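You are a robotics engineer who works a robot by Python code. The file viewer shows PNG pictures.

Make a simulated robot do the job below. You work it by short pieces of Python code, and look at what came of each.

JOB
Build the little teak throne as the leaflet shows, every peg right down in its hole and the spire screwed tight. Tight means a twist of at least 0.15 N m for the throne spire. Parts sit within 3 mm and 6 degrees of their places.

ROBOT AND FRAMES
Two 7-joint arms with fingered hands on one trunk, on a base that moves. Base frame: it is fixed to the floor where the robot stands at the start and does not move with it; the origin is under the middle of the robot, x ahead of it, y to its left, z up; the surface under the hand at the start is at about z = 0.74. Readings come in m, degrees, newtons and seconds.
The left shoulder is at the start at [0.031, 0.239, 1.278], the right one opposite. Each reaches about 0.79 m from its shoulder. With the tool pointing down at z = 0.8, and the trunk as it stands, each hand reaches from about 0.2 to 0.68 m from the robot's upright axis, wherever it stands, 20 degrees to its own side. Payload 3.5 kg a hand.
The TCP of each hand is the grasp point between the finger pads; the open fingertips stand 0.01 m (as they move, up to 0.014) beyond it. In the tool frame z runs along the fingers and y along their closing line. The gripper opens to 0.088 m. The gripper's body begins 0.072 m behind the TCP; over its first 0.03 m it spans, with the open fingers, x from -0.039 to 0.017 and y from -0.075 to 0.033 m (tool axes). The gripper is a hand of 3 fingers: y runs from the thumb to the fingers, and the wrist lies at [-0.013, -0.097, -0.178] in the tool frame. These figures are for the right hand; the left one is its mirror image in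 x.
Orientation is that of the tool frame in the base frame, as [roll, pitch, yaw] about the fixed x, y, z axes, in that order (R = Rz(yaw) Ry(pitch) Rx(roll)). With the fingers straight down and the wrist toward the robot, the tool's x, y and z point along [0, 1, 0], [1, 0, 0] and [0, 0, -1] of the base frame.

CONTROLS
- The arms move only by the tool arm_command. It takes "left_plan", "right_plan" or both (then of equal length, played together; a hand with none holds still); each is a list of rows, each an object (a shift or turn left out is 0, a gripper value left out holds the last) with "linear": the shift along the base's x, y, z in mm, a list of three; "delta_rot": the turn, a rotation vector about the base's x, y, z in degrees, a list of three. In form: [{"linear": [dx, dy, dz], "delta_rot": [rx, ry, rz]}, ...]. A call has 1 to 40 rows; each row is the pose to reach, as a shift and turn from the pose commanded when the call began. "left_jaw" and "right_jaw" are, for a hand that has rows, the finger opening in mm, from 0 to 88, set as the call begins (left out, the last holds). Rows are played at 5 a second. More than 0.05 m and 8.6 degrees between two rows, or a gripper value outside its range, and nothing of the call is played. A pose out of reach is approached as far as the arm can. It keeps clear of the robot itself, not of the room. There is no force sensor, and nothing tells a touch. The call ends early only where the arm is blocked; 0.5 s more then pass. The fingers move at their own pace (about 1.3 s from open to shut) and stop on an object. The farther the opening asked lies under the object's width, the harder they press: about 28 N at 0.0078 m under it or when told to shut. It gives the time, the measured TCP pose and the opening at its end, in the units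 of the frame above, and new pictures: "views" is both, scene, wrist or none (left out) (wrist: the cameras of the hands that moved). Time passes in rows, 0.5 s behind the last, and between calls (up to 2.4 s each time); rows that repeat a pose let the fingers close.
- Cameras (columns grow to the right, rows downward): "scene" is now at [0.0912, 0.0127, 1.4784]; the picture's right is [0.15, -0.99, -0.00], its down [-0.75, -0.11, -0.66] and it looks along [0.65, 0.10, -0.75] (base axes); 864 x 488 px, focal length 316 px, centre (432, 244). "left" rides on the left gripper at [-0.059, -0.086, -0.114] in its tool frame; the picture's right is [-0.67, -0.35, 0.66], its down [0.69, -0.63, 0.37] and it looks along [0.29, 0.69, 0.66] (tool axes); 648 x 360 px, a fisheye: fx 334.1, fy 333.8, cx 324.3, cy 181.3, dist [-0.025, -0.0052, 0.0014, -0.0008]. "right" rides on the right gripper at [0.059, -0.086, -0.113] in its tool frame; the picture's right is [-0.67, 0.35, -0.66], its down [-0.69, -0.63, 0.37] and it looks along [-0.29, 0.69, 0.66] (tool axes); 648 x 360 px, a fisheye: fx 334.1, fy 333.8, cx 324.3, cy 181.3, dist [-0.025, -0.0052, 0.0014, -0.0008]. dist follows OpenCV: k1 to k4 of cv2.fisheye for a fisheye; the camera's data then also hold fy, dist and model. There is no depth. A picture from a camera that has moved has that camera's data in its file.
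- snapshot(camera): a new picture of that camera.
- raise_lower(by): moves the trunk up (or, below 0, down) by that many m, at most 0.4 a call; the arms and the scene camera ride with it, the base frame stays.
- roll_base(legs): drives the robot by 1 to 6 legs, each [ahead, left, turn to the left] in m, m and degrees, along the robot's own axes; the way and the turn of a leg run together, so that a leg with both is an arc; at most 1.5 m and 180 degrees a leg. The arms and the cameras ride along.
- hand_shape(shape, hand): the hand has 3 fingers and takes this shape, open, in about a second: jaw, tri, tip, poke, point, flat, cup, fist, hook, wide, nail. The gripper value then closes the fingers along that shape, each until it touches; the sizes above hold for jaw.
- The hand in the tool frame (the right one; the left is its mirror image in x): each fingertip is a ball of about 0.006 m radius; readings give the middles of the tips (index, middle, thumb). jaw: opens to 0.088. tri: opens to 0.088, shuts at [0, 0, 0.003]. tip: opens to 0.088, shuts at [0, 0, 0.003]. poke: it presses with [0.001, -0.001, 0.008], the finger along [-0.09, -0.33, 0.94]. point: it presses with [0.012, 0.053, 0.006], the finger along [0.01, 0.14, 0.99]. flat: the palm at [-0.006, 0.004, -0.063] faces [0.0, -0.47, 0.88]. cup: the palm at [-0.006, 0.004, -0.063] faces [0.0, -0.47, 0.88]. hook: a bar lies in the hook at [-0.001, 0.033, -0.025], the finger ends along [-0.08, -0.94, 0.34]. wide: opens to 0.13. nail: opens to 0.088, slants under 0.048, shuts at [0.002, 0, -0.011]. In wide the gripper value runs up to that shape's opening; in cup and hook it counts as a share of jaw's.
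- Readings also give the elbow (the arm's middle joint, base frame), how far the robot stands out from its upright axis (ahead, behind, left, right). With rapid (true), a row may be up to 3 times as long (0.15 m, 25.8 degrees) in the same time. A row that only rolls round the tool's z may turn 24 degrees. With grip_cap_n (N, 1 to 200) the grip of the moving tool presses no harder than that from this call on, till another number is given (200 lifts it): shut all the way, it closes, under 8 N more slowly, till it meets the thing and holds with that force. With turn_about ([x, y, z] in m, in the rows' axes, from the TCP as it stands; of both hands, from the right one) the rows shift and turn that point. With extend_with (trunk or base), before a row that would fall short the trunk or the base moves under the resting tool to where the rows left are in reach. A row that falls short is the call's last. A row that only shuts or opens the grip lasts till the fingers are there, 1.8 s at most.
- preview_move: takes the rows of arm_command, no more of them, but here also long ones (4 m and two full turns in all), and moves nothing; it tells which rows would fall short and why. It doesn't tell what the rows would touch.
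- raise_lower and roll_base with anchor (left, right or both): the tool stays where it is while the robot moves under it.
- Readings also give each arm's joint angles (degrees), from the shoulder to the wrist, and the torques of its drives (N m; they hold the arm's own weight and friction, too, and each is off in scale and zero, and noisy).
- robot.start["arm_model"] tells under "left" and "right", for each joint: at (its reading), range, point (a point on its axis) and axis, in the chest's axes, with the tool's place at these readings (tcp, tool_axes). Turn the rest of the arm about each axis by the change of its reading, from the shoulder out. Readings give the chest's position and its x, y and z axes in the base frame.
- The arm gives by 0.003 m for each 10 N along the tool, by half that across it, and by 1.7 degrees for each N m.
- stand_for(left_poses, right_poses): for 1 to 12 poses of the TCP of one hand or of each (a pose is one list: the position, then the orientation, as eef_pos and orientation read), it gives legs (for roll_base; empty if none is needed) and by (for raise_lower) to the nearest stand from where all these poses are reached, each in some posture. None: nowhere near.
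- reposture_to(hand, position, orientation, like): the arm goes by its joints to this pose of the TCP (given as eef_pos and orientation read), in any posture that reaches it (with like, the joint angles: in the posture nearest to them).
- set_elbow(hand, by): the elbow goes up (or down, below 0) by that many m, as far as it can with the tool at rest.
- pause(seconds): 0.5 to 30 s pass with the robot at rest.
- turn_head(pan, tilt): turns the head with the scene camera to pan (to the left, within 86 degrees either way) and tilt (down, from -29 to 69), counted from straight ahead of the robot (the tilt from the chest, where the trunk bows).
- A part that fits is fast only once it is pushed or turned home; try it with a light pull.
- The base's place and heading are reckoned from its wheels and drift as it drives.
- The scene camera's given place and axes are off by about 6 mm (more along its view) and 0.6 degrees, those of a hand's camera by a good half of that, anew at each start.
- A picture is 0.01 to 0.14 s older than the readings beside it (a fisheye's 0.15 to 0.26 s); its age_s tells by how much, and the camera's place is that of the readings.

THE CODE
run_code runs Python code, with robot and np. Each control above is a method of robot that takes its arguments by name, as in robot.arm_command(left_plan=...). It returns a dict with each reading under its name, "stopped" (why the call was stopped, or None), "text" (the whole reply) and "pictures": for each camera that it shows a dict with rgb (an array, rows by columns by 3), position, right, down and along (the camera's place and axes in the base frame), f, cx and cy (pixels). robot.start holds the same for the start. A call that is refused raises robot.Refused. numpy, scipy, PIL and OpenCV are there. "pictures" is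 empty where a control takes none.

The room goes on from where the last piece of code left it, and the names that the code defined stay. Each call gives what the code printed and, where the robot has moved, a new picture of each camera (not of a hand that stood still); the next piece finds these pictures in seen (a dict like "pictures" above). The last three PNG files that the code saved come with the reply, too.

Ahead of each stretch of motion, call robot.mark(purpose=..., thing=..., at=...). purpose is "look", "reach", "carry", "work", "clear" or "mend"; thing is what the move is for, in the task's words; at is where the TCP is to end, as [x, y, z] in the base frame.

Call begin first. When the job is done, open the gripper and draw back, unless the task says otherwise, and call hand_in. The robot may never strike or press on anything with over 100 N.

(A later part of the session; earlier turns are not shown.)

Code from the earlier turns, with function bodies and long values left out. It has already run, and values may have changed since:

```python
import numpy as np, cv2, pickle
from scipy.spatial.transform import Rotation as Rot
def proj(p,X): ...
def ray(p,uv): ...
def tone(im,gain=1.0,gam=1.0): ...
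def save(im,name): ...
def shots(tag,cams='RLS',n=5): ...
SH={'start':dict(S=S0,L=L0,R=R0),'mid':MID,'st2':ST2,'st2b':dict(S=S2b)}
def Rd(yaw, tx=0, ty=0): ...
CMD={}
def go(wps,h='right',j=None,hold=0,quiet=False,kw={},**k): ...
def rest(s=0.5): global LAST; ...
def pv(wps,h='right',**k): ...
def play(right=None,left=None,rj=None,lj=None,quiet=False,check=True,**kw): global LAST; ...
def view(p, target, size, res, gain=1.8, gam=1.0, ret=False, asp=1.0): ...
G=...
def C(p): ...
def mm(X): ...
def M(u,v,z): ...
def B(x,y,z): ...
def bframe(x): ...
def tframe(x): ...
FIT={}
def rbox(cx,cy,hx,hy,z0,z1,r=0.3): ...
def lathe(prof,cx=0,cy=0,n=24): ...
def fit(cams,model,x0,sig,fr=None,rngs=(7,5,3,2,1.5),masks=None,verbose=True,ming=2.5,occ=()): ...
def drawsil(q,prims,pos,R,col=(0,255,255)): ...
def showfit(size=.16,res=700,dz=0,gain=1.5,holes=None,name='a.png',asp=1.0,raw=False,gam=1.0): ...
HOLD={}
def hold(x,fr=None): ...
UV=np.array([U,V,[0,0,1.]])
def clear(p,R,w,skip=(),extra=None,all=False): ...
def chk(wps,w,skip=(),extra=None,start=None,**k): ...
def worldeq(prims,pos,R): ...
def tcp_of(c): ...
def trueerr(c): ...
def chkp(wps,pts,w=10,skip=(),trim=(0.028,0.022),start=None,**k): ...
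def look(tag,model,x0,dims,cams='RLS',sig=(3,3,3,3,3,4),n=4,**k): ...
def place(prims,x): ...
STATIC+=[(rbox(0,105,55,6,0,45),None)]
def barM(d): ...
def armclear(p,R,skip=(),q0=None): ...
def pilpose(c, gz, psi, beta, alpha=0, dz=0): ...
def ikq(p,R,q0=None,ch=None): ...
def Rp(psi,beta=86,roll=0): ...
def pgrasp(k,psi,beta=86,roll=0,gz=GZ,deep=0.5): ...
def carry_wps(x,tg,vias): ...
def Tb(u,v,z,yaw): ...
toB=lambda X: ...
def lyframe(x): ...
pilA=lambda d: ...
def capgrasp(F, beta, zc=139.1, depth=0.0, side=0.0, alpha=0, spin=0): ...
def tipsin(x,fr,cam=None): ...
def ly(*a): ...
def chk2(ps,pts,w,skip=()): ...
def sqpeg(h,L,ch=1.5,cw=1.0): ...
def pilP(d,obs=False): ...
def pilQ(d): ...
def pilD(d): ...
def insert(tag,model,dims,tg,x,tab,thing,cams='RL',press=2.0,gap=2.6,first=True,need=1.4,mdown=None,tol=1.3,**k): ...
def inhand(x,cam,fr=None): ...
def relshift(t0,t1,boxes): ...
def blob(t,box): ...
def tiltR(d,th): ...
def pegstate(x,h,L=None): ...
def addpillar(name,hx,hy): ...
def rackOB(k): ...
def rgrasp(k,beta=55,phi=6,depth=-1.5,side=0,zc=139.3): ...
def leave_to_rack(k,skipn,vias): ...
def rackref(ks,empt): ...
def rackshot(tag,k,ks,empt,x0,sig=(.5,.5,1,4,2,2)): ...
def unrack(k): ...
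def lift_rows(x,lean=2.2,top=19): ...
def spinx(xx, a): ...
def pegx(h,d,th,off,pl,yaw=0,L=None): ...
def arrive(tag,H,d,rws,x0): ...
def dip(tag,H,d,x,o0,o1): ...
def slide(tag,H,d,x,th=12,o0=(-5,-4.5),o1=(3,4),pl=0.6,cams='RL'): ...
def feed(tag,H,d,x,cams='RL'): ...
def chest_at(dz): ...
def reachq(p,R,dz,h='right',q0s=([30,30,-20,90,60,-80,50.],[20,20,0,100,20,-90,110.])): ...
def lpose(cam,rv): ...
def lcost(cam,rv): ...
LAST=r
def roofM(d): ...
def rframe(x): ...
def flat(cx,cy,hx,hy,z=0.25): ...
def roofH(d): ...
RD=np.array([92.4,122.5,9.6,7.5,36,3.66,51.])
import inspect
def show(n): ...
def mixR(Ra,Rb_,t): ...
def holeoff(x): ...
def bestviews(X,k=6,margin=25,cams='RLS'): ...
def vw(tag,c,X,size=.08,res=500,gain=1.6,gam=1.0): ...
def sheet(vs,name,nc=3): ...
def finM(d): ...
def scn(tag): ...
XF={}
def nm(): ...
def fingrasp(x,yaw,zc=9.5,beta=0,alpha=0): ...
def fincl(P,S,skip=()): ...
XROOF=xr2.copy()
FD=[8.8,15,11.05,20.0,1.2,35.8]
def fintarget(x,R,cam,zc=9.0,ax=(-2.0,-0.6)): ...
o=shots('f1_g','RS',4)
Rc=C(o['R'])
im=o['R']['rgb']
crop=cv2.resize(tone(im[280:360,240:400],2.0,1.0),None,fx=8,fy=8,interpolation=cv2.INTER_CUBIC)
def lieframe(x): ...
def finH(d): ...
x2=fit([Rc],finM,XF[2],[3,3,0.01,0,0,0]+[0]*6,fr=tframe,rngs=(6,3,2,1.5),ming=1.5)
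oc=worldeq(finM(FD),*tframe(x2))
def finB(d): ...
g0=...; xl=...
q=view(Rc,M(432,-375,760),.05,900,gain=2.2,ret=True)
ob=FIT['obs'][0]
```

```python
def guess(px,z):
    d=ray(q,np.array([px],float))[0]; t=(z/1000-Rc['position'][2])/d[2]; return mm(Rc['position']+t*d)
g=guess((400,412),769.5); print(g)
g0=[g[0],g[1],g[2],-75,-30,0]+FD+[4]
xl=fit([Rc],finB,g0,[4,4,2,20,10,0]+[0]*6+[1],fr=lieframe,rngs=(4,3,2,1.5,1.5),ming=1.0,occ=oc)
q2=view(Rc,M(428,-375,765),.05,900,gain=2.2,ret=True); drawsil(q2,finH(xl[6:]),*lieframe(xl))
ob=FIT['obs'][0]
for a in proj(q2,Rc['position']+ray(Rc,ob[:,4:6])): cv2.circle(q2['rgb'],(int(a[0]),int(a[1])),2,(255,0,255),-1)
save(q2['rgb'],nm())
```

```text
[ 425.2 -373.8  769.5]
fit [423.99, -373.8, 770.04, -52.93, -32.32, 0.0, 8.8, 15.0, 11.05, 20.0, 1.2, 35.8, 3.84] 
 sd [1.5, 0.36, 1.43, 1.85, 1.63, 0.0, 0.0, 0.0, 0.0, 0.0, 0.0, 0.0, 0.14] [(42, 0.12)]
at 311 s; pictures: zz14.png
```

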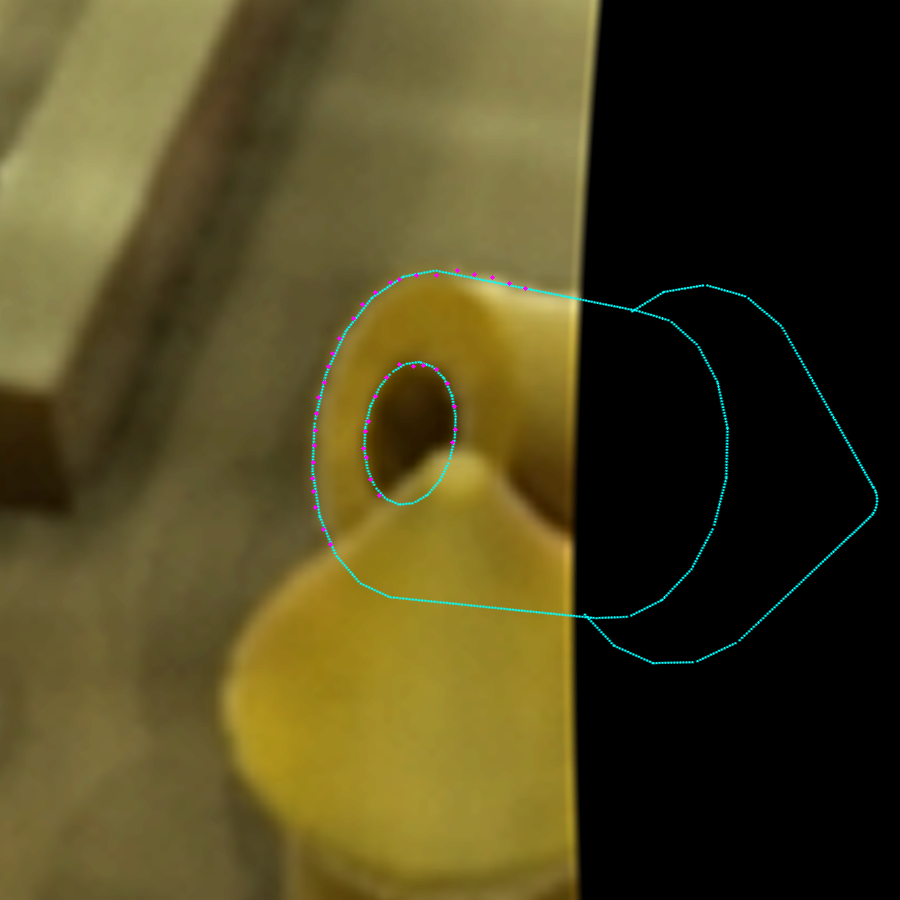

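```python
XF[2]=np.r_[x2[:6],FD]; XF.pop(1,None); XL=xl.copy()
def finpts():
    a=np.linspace(0,2*np.pi,24,endpoint=False); pr=[(r,0) for r in(3,6,8.8)]+[(8.8,z) for z in(3,6,9,12,15)]+[(11.05-9.85*t,20+15.8*t) for t in np.linspace(0,1,7)]+[(10,18)]
    return np.concatenate([np.c_[r*np.cos(a),r*np.sin(a),np.full(24,z)] for r,z in pr])
FP=finpts()
def fincl(P,S,skip=()):
    D={}
    items={f'F{i}':tframe(f) for i,f in XF.items()}
    if XL is not None: items['lying']=lieframe(XL)
    for k,(p,R) in items.items():
        Q=(p*1000+FP@R.T)@UV.T
        if np.linalg.norm(P-Q[0],axis=1).min()>120: continue
        D[k]=(np.linalg.norm(P[:,None]-Q[None],axis=2).min(1)-S[:,3]).min()
    return D
for yaw in (74,85,95,105):
    p,R=fingrasp(XF[2],yaw,zc=8.5); print(yaw,clear(p,R,28,skip=('tray','table'),extra=fincl,all=True),clear(p,R,15,skip=('tray','table'),extra=fincl,all=True)[:3],
       [clear(p+[0,0,dz],R,28,skip=('tray','table'),extra=fincl,all=True)[0] for dz in(.006,.012,.02)])
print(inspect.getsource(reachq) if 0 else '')
for nme,(sx,sy) in dict(FL=(-1,1),FR=(-1,-1),BL=(1,1),BR=(1,-1)).items():
    for yaw in (45,60,75,90,105):
        R=Rd(yaw); p=B(sx*75,sy*104.9,159.3+12); print(nme,yaw,reachq(p,R,-0.05),reachq(p+[0,0,.03],R,-0.05),clear(p,R,30,all=True,skip=('roof','G'+nme))[:2])
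```

```text
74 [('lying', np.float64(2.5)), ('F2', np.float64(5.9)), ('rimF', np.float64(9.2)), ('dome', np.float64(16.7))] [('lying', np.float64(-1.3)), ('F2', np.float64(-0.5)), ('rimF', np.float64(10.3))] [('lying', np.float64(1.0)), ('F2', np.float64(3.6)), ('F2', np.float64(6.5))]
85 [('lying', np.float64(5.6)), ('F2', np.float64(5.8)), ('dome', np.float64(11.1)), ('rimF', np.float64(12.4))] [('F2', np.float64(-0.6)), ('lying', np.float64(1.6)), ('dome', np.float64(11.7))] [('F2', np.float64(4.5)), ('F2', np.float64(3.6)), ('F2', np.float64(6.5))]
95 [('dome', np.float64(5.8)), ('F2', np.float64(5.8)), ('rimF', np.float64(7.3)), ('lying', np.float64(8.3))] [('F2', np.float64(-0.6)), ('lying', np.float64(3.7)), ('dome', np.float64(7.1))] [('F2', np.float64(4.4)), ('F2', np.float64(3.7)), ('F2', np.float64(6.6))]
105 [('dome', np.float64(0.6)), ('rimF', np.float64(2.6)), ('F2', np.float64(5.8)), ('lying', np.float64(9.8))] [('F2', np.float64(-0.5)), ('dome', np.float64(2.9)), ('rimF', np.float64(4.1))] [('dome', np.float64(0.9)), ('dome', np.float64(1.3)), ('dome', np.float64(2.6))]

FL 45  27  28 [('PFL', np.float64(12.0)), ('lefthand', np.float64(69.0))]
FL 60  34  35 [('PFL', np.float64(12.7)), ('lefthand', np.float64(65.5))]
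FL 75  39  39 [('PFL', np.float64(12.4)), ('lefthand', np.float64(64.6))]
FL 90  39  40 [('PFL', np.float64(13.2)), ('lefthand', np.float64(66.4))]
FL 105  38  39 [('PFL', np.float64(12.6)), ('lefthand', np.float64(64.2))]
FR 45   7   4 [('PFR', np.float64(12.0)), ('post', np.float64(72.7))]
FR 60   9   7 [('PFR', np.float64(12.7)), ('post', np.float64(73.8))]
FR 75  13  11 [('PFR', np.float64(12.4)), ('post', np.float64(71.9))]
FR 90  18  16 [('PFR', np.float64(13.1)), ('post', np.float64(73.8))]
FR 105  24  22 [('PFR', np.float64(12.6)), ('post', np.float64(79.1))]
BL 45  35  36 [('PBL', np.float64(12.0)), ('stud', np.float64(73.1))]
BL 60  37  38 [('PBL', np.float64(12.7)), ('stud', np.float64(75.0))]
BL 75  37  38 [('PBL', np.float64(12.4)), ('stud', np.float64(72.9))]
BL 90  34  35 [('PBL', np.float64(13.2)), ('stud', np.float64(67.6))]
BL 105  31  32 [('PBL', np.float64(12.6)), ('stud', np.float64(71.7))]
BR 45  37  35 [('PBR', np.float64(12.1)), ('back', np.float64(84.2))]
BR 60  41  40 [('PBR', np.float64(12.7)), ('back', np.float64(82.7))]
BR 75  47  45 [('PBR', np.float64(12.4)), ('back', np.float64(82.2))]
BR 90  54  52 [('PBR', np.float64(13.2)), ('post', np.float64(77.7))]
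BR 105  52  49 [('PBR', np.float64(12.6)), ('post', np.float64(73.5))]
at 311 s; pictures: none, as the robot has not moved
```

```python
Rg=Rd(90); pg=fintarget(XF[2],Rg,Rc,zc=8.5,ax=(-1.6,-0.6)); c0,R0=CMD['right']; print(mm(pg))
wps=[(c0+M(0,4,40),mixR(R0,Rg,0.2)),(pg+[0,0,0.043],Rg),(pg+[0,0,0.02],Rg),(pg,Rg)]
chk(wps,30,skip=('tray','table'),extra=fincl,rad=0.012)
robot.mark(purpose="reach",thing="finial",at=pg.tolist())
go(wps,j=30,speed=0.075,rad=0.012)
rest(); o=shots('f2_pre','RS',4); Rc=C(o['R'])
x=fit([Rc],finM,XF[2],[2,2,0.3,0,0,0]+[0]*6,fr=tframe,rngs=(5,3,2,1.5),ming=1.5)
showfit(size=.08,res=700,dz=15,name=nm(),gain=2.2,raw=True); print(inhand(x,Rc,tframe)); tipsin(x,tframe,Rc)
```

```text
[ 404.3 -378.9  759. ]
min clear 4.3 F2 at [ 404.3 -378.9  770.8]
right at [ 406.1 -379.6  760.5] err uvz [ 1.8 -0.8  1.5] rot [ 0.1 -0.1 -0.1] w 0.0306 q [-19, 68, -12, 88, 130, -59, -81] elb [ 0.193 -0.538  1.108]
fit [406.01, -383.25, 749.79, 0.0, 0.0, 0.0, 8.8, 15.0, 11.05, 20.0, 1.2, 35.8] 
 sd [0.17, 0.24, 0.27, 0.0, 0.0, 0.0, 0.0, 0.0, 0.0, 0.0, 0.0, 0.0] [(76, 0.38)]
(array([-1.4, -3.4,  9.5]), array([-2.000e-02, -5.000e-02,  8.983e+01]))
tips in part frame [[-7.5, 24.2, 6.2], [8.5, 24.3, 6.5], [-2.1, -18.4, 7.8]]
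at 314 s; pictures: scene, right, zz15.png
```

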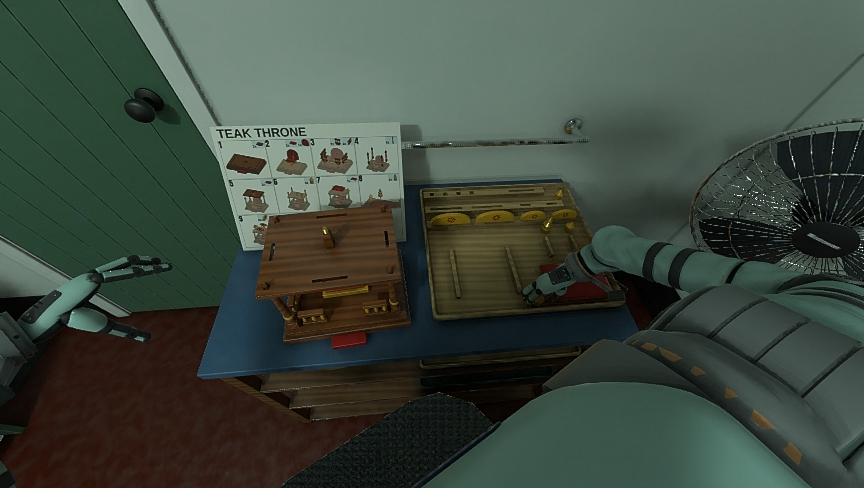

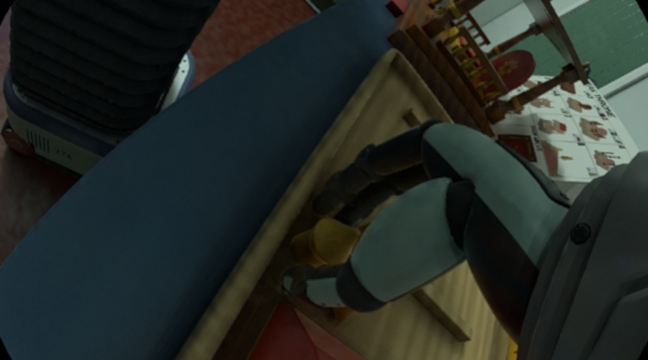

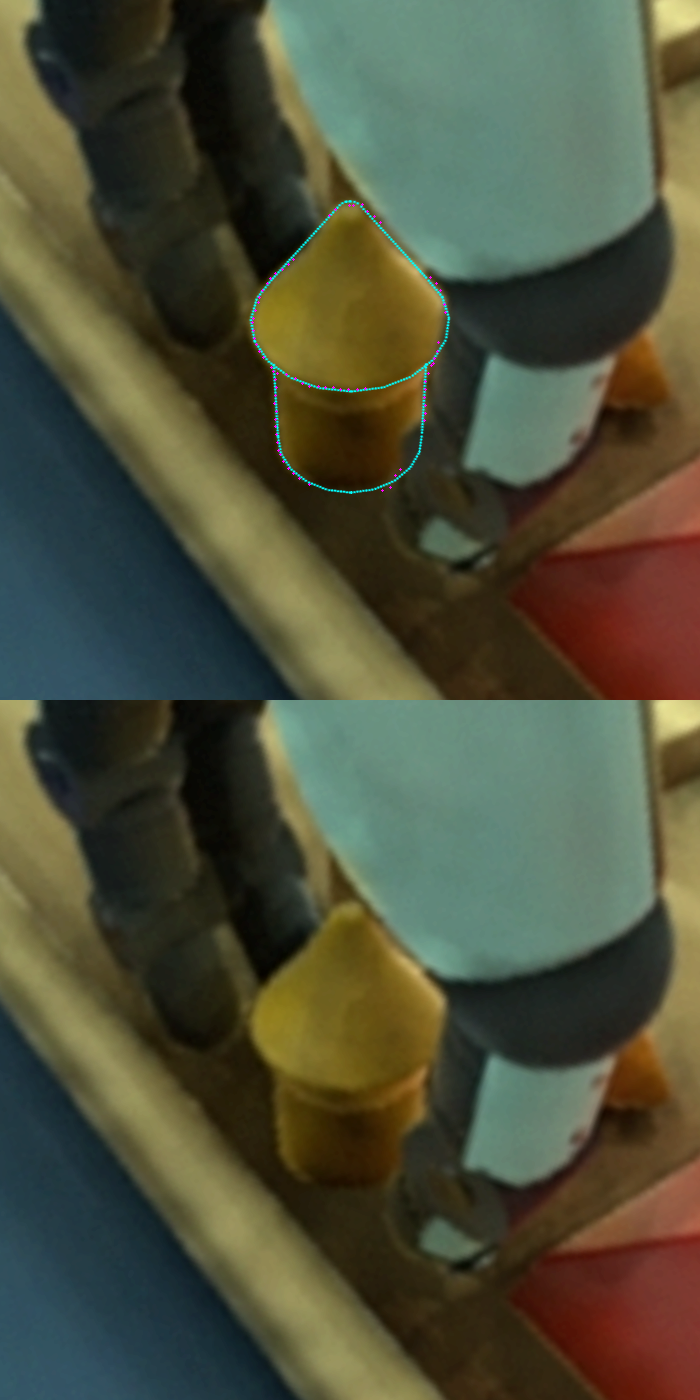

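```python
print(LAST['right_fingertips'],LAST['right_joint torques']); trueerr(Rc)
q=view(Rc,M(406,-381,762),.08,900,gain=2.6,gam=0.8,ret=True); raw=q['rgb'].copy()
p_,R_=tcp_of(Rc)
for t in LAST['right_fingertips']:
    X=p_+R_@np.array(t); a=proj(q,X[None])[0]; r=0.006/np.linalg.norm(X-q['position'])*q['f']; cv2.circle(q['rgb'],(int(a[0]),int(a[1])),int(r),(0,255,0),1)
drawsil(q,finM(FD),*tframe(x))
sheet([q,raw],nm(),2)
```

```text
[[0.0062, 0.0208, 0.0033], [-0.0098, 0.021, 0.003], [0.0007, -0.0218, 0.0017]] [0.79, 10.05, 4.76, 1.49, 0.28, 0.09, 0.14]
true tcp - cmd [ 0.3 -1.   0.3] [ 0.02  0.05 -0.17]
at 314 s; pictures: zz16.png
```

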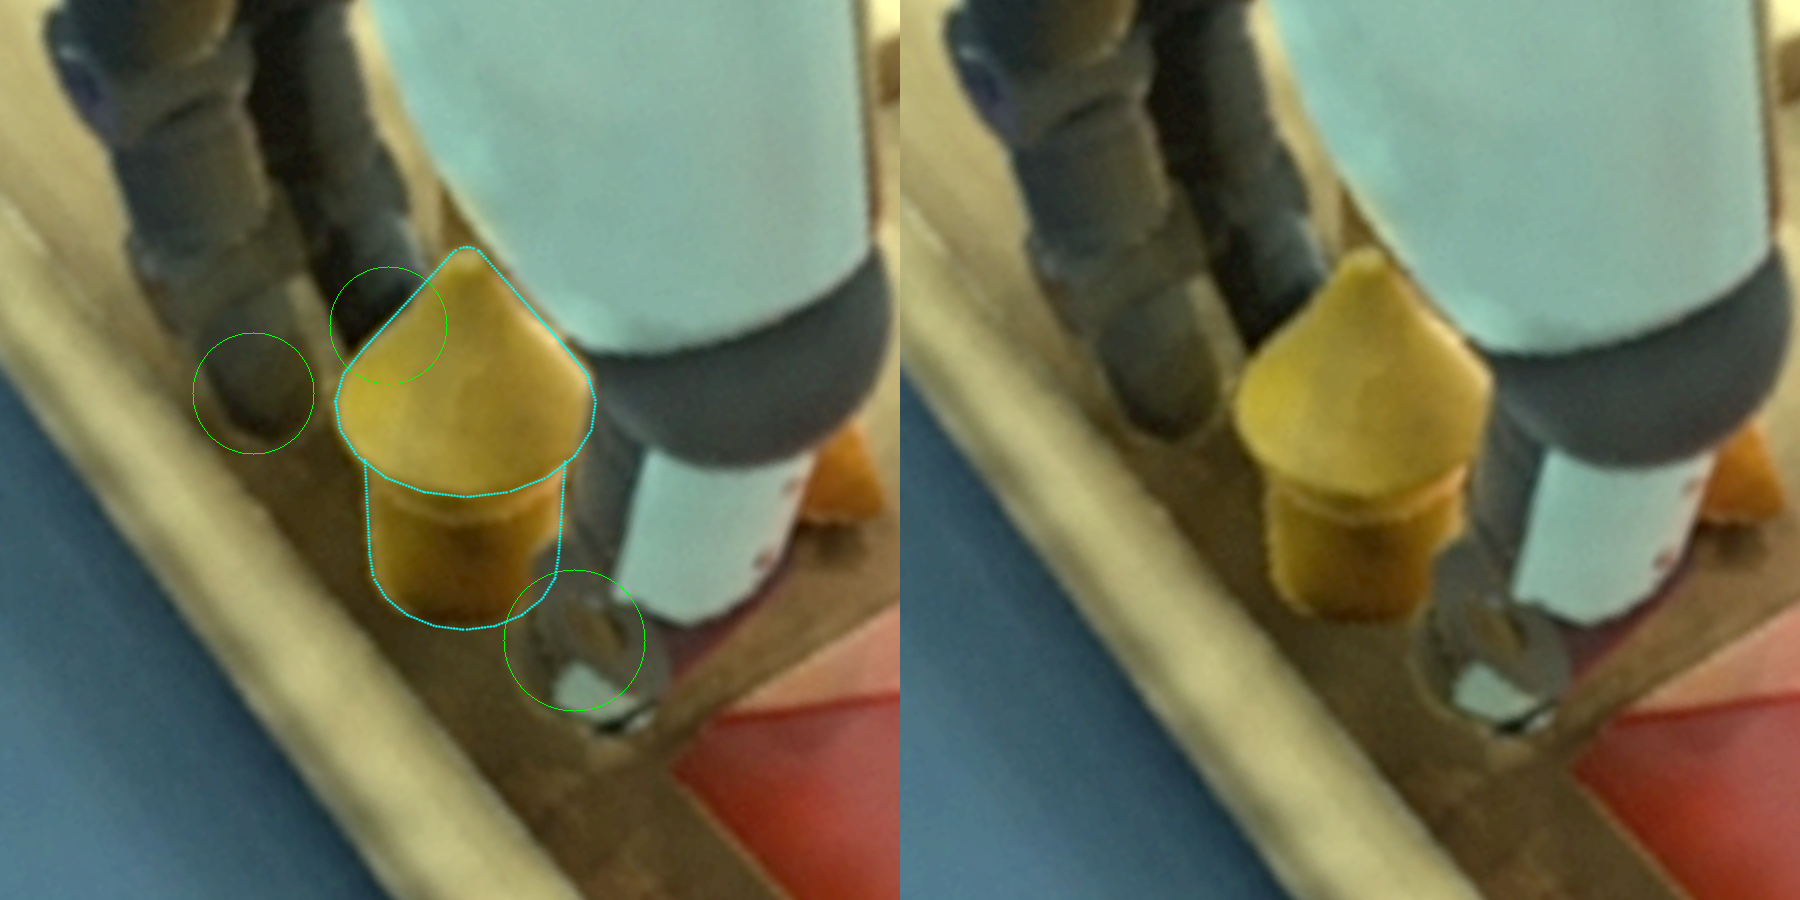

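```python
c0,R0=CMD['right']; p1=c0+M(0,-2.4,1.0)
play(right=[(p1,R0)]*2,rj=13,check=False)
def ftrack(tag,x0,fr=tframe,n=2,sig=(2,2,0.7,0,3,3)):
    o=shots(tag,'R',n); Rc=C(o['R'])
    x=fit([Rc],finM,x0,list(sig)+[0]*6,fr=fr,rngs=(6,4,3,2,1.5),ming=1.5,verbose=False); return x,Rc
x,Rc=ftrack('f2_g',x); print(x[:6].round(1),inhand(x,Rc,tframe),LAST['right_gripper_width'],LAST['right_fingertips'])
a=view(Rc,M(406,-381,762),.06,600,gain=2.6,gam=0.8)
rest(1.0); x,Rc=ftrack('f2_g2',x); print(x[:6].round(1),inhand(x,Rc,tframe),LAST['right_gripper_width'],LAST['right_fingertips'])
b=view(Rc,M(406,-381,762),.06,600,gain=2.6,gam=0.8,ret=True); c=b['rgb'].copy(); drawsil(b,finM(FD),*tframe(x))
sheet([a,c,b],nm(),3)
```

```text
right at [ 406.4 -381.7  761.6] err uvz [ 2.2 -0.5  1.6] rot [ 0.  -0.1 -0.1] w 0.0167 q [-20, 68, -12, 88, 130, -59, -81] elb [ 0.191 -0.537  1.111]
[ 4.078e+02 -3.825e+02  7.501e+02  0.000e+00 -3.000e-01  6.000e-01] (array([-1.8, -0.5, 12. ]), array([ 0.63,  0.26, 89.84])) 0.0167 [[0.0044, 0.0137, 0.0031], [-0.0098, 0.0128, 0.0036], [-0.0003, -0.0152, 0.0015]]
[ 407.7 -383.8  750.     0.    -5.2    2.1] (array([-1.8, -1.8, 12.1]), array([ 5.7 , -2.37, 89.66])) 0.0135 [[0.0046, 0.011, 0.0036], [-0.0102, 0.0106, 0.003], [0.0008, -0.0118, 0.003]]
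at 316 s; pictures: scene, right, zz17.png
```

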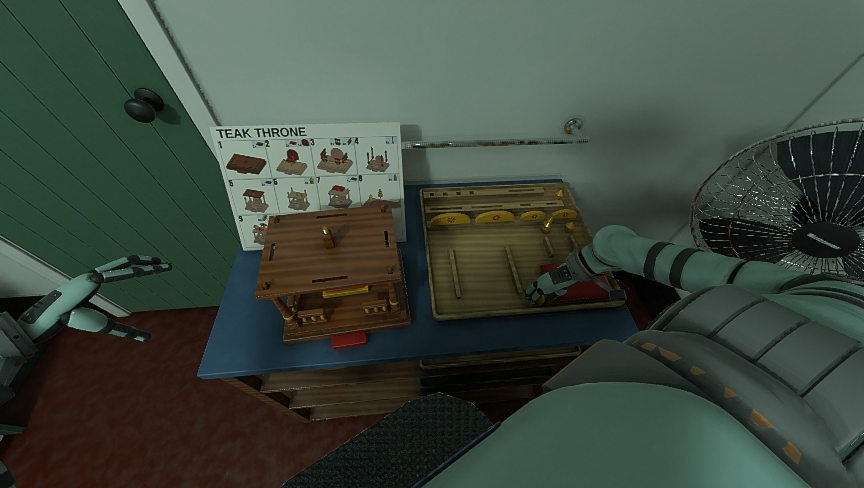

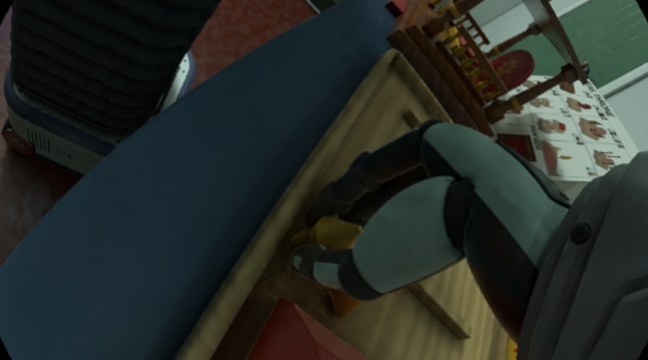

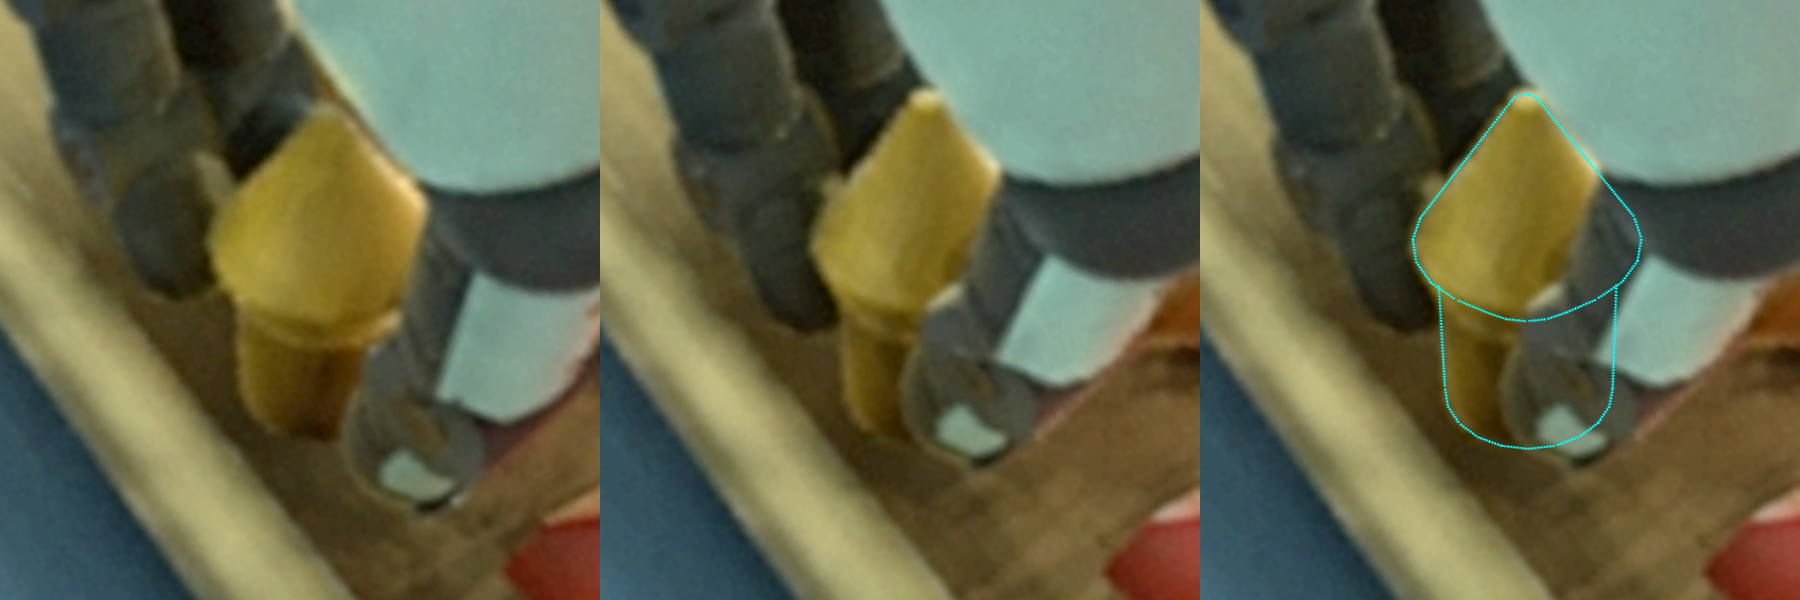

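```python
x,Rc=ftrack('f2_g3',x); print(x[:6].round(1),inhand(x,Rc,tframe))
b=view(Rc,M(406,-381,762),.06,600,gain=2.6,gam=0.8,ret=True); c2=b['rgb'].copy(); drawsil(b,finM(FD),*tframe(x))
sheet([c,c2,b],nm(),3)
hold(x,tframe)
PEG=dict(FL=(-75,104.9),FR=(-75,-104.9),BL=(75,104.9),BR=(75,-104.9))
def atfin(px,py,z,yaw,tx=0,ty=0):
    # finial's bottom centre at (px,py,z) in the base frame, upright, hand yaw about `yaw`
    a=HOLD['R'][:,2]; R0=Rd(yaw); zb=bframe([0,0,0,0,tx,ty])[1][:,2]; w=R0@a; ax=np.cross(w,zb); s=np.linalg.norm(ax)
    R=Rot.from_rotvec(ax/max(s,1e-9)*np.arctan2(s,w@zb)).as_matrix()@R0
    return B(px,py,z)-R@HOLD['p'],R
pH,RH=atfin(*PEG['FL'],181,90); c0,R0=CMD['right']; mH=mm(pH); print(mH)
wps=[(c0+M(-3,0,35),R0),(M(400,-300,900),R0),(M(400,-150,1000),RH),(M(mH[0],mH[1]-60,1000),RH),(pH+[0,0,0.012],RH),(pH,RH)]
chkp(wps,FP[::4],14,skip=('tray','table'),rad=0.035); pv(wps,speed=0.2,rad=0.035)
```

```text
[ 407.7 -383.8  749.8    0.    -5.6    2.6] (array([-1.7, -1.8, 12.2]), array([ 6.46, -2.33, 89.61]))
part in tool [-3.4 -2.5 10.2] [ 6.5 -2.3 89.8]
[394.9 165.4 969.8]
hand (np.float64(8.4), 'GFL', array([394.9, 165.4, 969.8])) part (np.float64(20.5), 'rimF', array([ 402.1, -375.9,  791.8]))
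19 every row is in reach
at 316 s; pictures: scene, zz18.png
```

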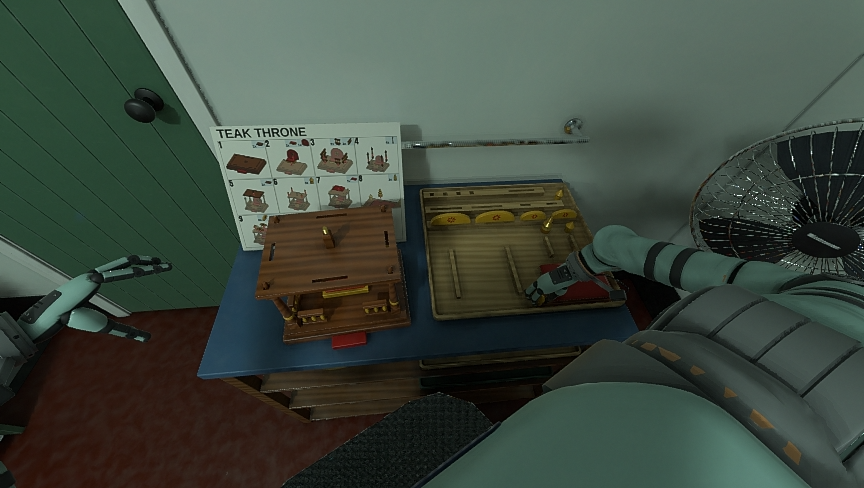

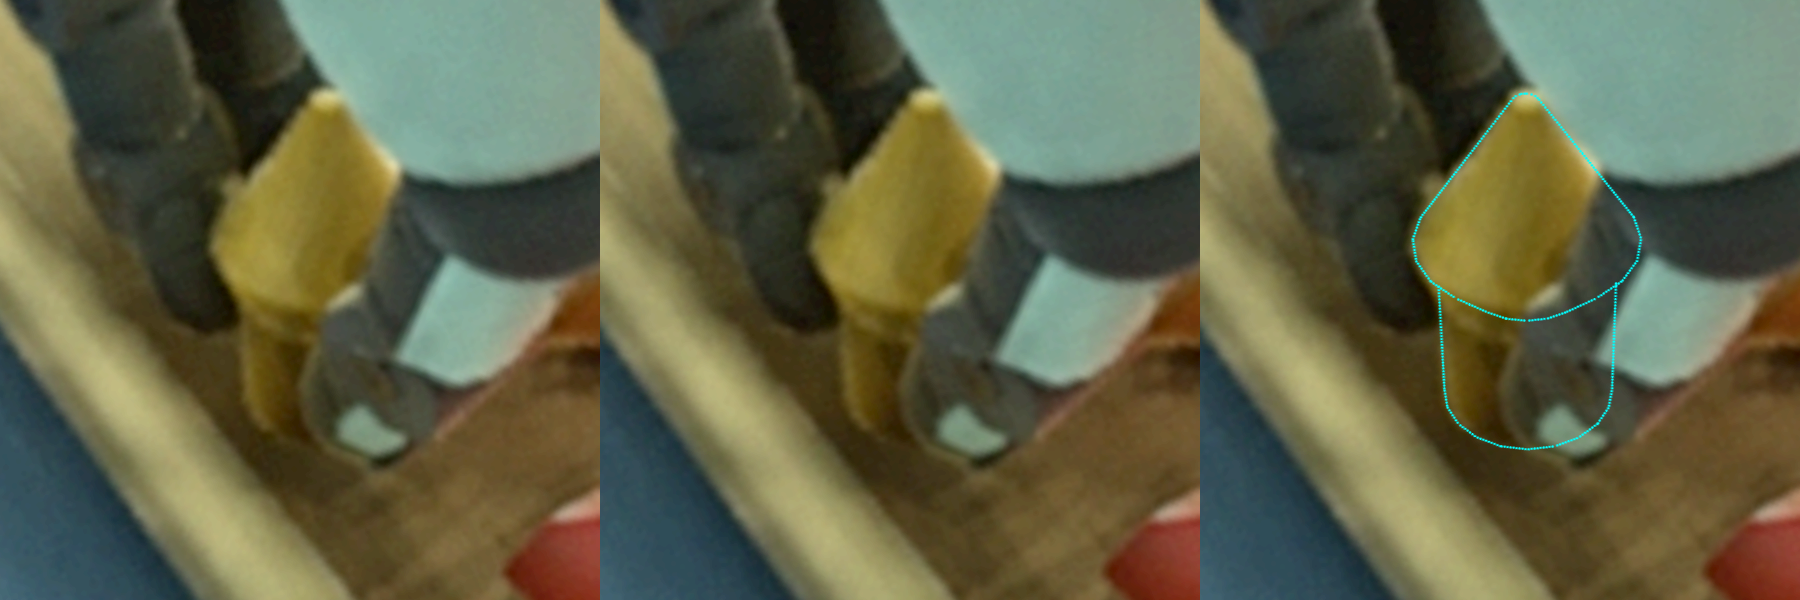

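```python
robot.mark(purpose="carry",thing="finial",at=atfin(*PEG['FL'],159.3,90)[0].tolist())
ih0=inhand(x,Rc,tframe)
go([(c0+M(-2,0,8),R0),(c0+M(-3,2,35),R0)],speed=0.05,rad=0.005)
rest(); xp=x.copy(); xp[:3]+=[-3,2,35]
x,Rc=ftrack('f2_up',xp,n=3); print(x[:6].round(1),inhand(x,Rc,tframe),LAST['right_gripper_width'],LAST['right_fingertips'])
b=view(Rc,M(403,-379,797),.06,600,gain=2.6,gam=0.8,ret=True); c3=b['rgb'].copy(); drawsil(b,finM(FD),*tframe(x))
sheet([c2,c3,b],nm(),3)
```

```text
right at [ 402.4 -380.4  796.1] err uvz [ 1.2 -1.1  1.1] rot [ 0.  -0.1 -0.1] w 0.013 q [-25, 74, -9, 95, 132, -57, -79] elb [ 0.192 -0.553  1.143]
[ 404.3 -382.6  784.6    0.    -2.4   -2.1] (array([-2.1, -3.3, 11.4]), array([ 0.21, -3.49, 89.91])) 0.012 [[0.0052, 0.0119, 0.0031], [-0.0099, 0.01, 0.0037], [0.0015, -0.0127, 0.0031]]
at 318 s; pictures: scene, right, zz19.png
```

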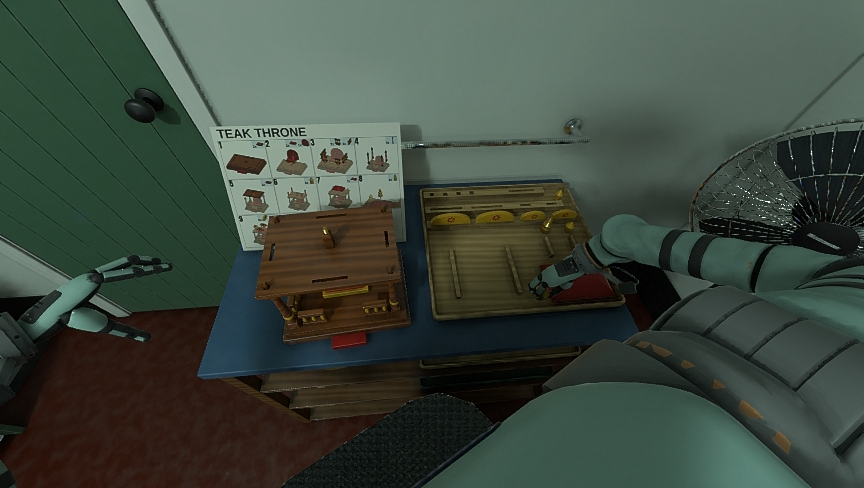

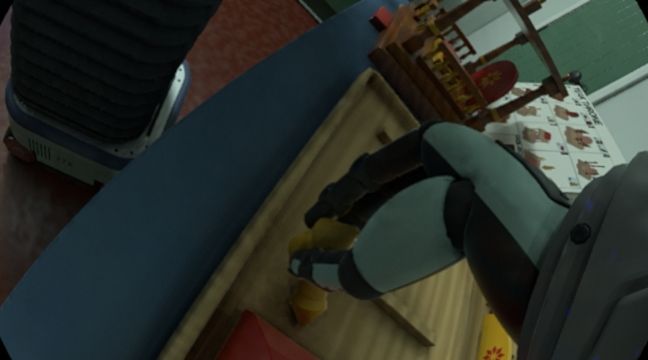

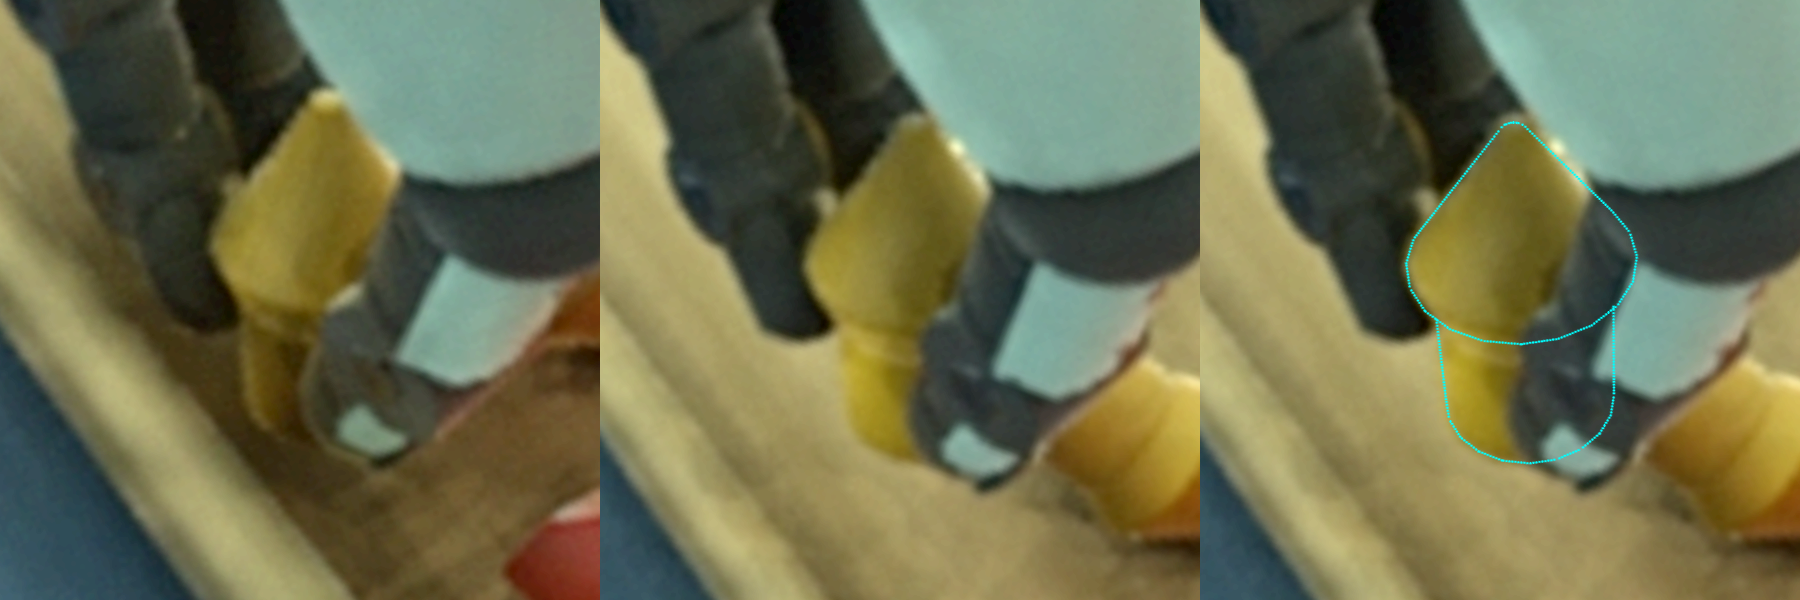

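```python
def crop(tag,box=(270,190,380,300),s=5,gain=2.4): 
    im=SH[tag]['R']['rgb']; return cv2.resize(tone(im[box[1]:box[3],box[0]:box[2]],gain,0.8),None,fx=s,fy=s,interpolation=cv2.INTER_CUBIC)
ims=[crop(t,s=6) for t in ('f2_g2','f2_g3','f2_up')]
for im in ims:
    for k in range(0,660,60): im[k,::4]=(255,255,255); im[::4,k]=(255,255,255)
sheet(ims,nm(),3)
```

```text
at 318 s; pictures: zz20.png
```

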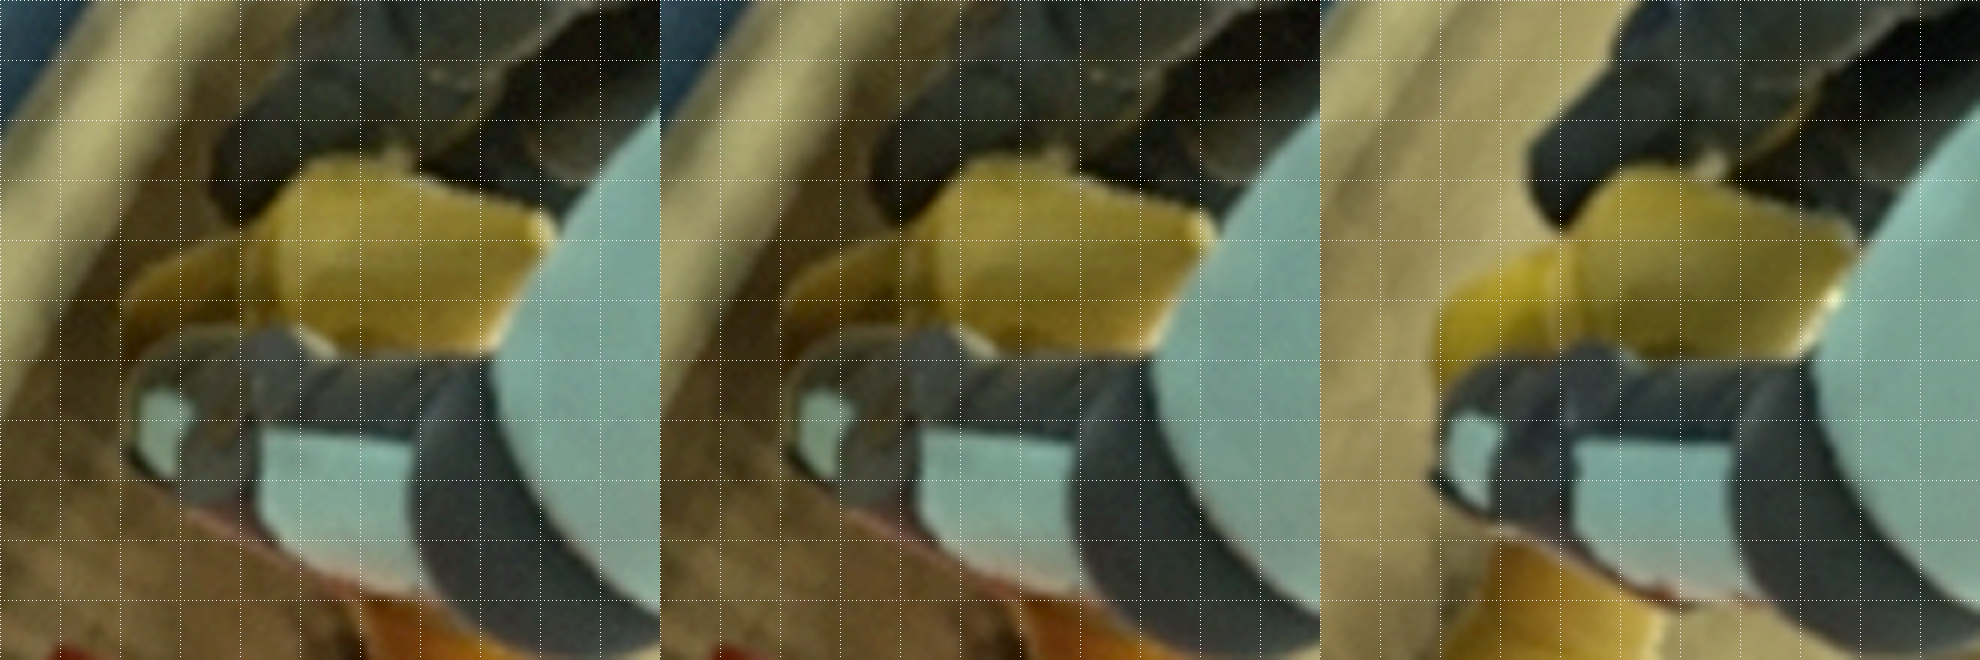

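```python
rest(2.0)
x,Rc=ftrack('f2_up2',x,n=3); print(x[:6].round(1),inhand(x,Rc,tframe),LAST['right_gripper_width'],LAST['right_fingertips'])
def crops(tags):
    ims=[crop(t,s=6) for t in tags]
    for im in ims:
        for k in range(0,660,60): im[k,::4]=(255,255,255); im[::4,k]=(255,255,255)
    sheet(ims,nm(),3)
crops(('f2_g3','f2_up','f2_up2'))
```

```text
[ 4.041e+02 -3.829e+02  7.846e+02  0.000e+00 -2.900e+00 -6.000e-01] (array([-1.9, -3.5, 11.3]), array([ 1.76, -2.68, 89.89])) 0.0134 [[0.0042, 0.0113, 0.0031], [-0.0086, 0.0125, 0.0033], [0.0006, -0.0125, 0.0022]]
at 320 s; pictures: scene, zz21.png
```

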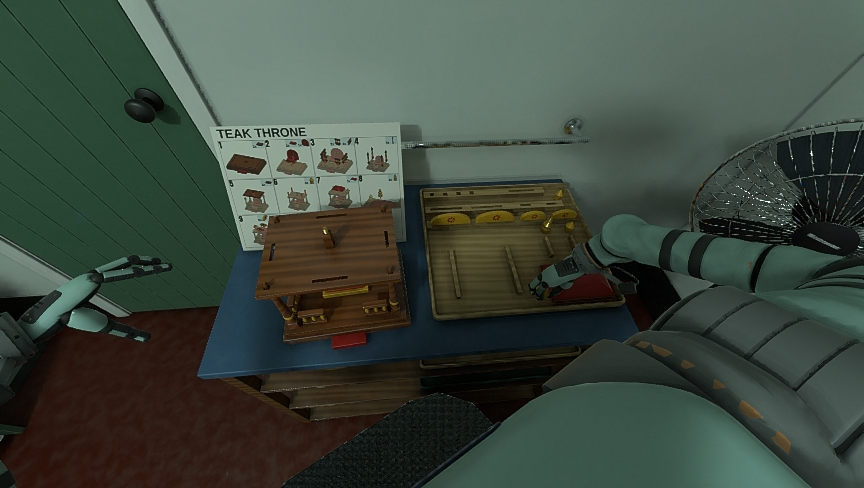

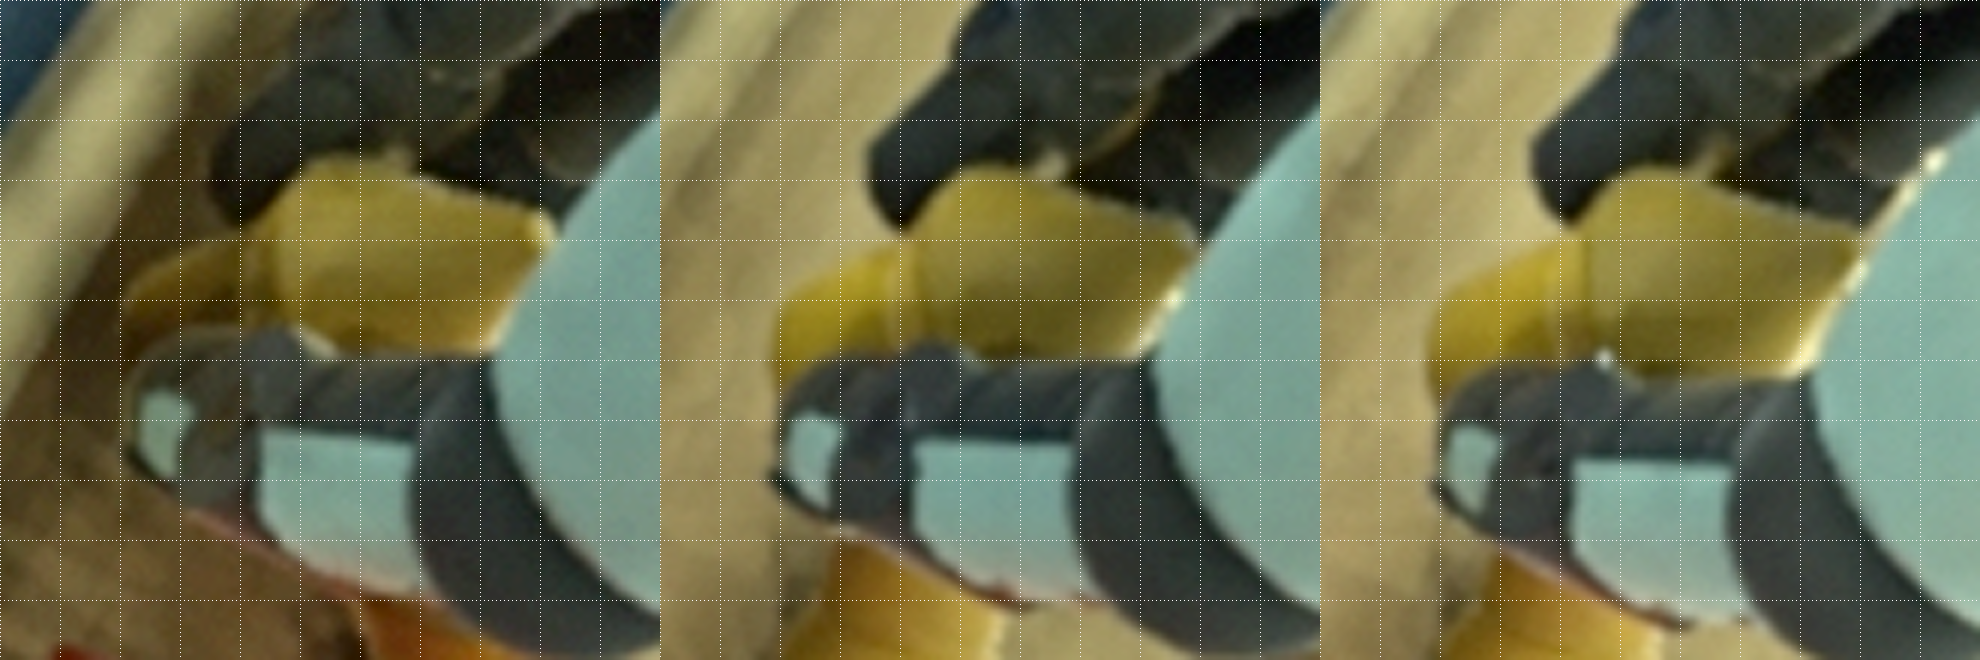

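```python
xx=x.copy(); xx[3:6]=0; hold(xx,tframe)
pH,RH=atfin(*PEG['FL'],180,90); c0,R0=CMD['right']; mH=mm(pH); print(mH)
wps=[(M(402,-330,880),R0),(M(402,-150,998),RH),(M(mH[0],mH[1]-50,998),RH),(pH+[0,0,0.012],RH),(pH,RH)]
chkp(wps,FP[::4],14,skip=('tray','table'),rad=0.035)
go(wps,speed=0.19,rad=0.035)
ROOFP=place(roofM(RD),XROOF); 
def roofref():
    out=[]
    for sx in(-1,1):
        out.append((flat(sx*75,0,G['rw']*1e3,G['rfl']*1e3),'k')); out.append((flat(0,sx*104.9,G['rsl']*1e3,G['rw']*1e3),'k'))
    return [(rbox(0,0,92.4,122.5,-9.6,0,0.8),'a'),(rbox(0,0,7.5,7.5,0.01,36,0.6),None),(lathe([(3.66,36),(3.66,50),(2.66,51)],n=14),'a')]+out
STATIC0=list(STATIC)
STATIC=STATIC0+place(roofref(),XROOF)
x=look('f2_h',finM,[*PEG['FL'],180,0,0,0],FD,cams='RLS',sig=(3,3,3,0,5,5),ming=2)
showfit(size=.08,res=650,dz=8,name=nm(),gain=1.8,raw=True); print(inhand(x,FIT['cams'][0]),LAST['right_gripper_width'])
```

```text
part in tool [-2.8 -3.6 10.4] [ 0. -0. 90.]
[395.9 167.5 969. ]
hand (np.float64(8.0), 'GFL', array([395.9, 167.5, 969. ])) part (np.float64(22.4), 'GFL', array([395.9, 148.2, 985.8]))
right at [397.3 167.4 969.9] err uvz [ 1.4 -0.1  0.9] rot [-0. -0.  0.] w 0.0124 q [62, 29, -55, 99, 82, -76, 29] elb [ 0.412 -0.215  1.106]
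fit [-72.44, 105.94, 175.06, 0.0, -5.58, -0.05, 8.8, 15.0, 11.05, 20.0, 1.2, 35.8] 
 sd [0.17, 0.27, 0.23, 0.0, 0.75, 0.46, 0.0, 0.0, 0.0, 0.0, 0.0, 0.0]
   right [-0.4  0.1  0.3  1.2  0.8  1. ] (42, 0.25) [(70, 0.09), (227, 0.25)]
   left [-0.3  0.9  0.3 -2.5  0.3 -0.3] (31, 0.31) [(139, 0.08), (823, 0.23)]
   scene [ 0.4 -0.8 -0.4 -1.   0.7  0.5] (13, 0.19) [(69, 0.19), (304, 0.26)]
(array([-3.5, -1.6, 15. ]), array([ 4.05, -4.48, 87.05])) 0.0124
at 325 s; pictures: scene, right, zz22.png
```

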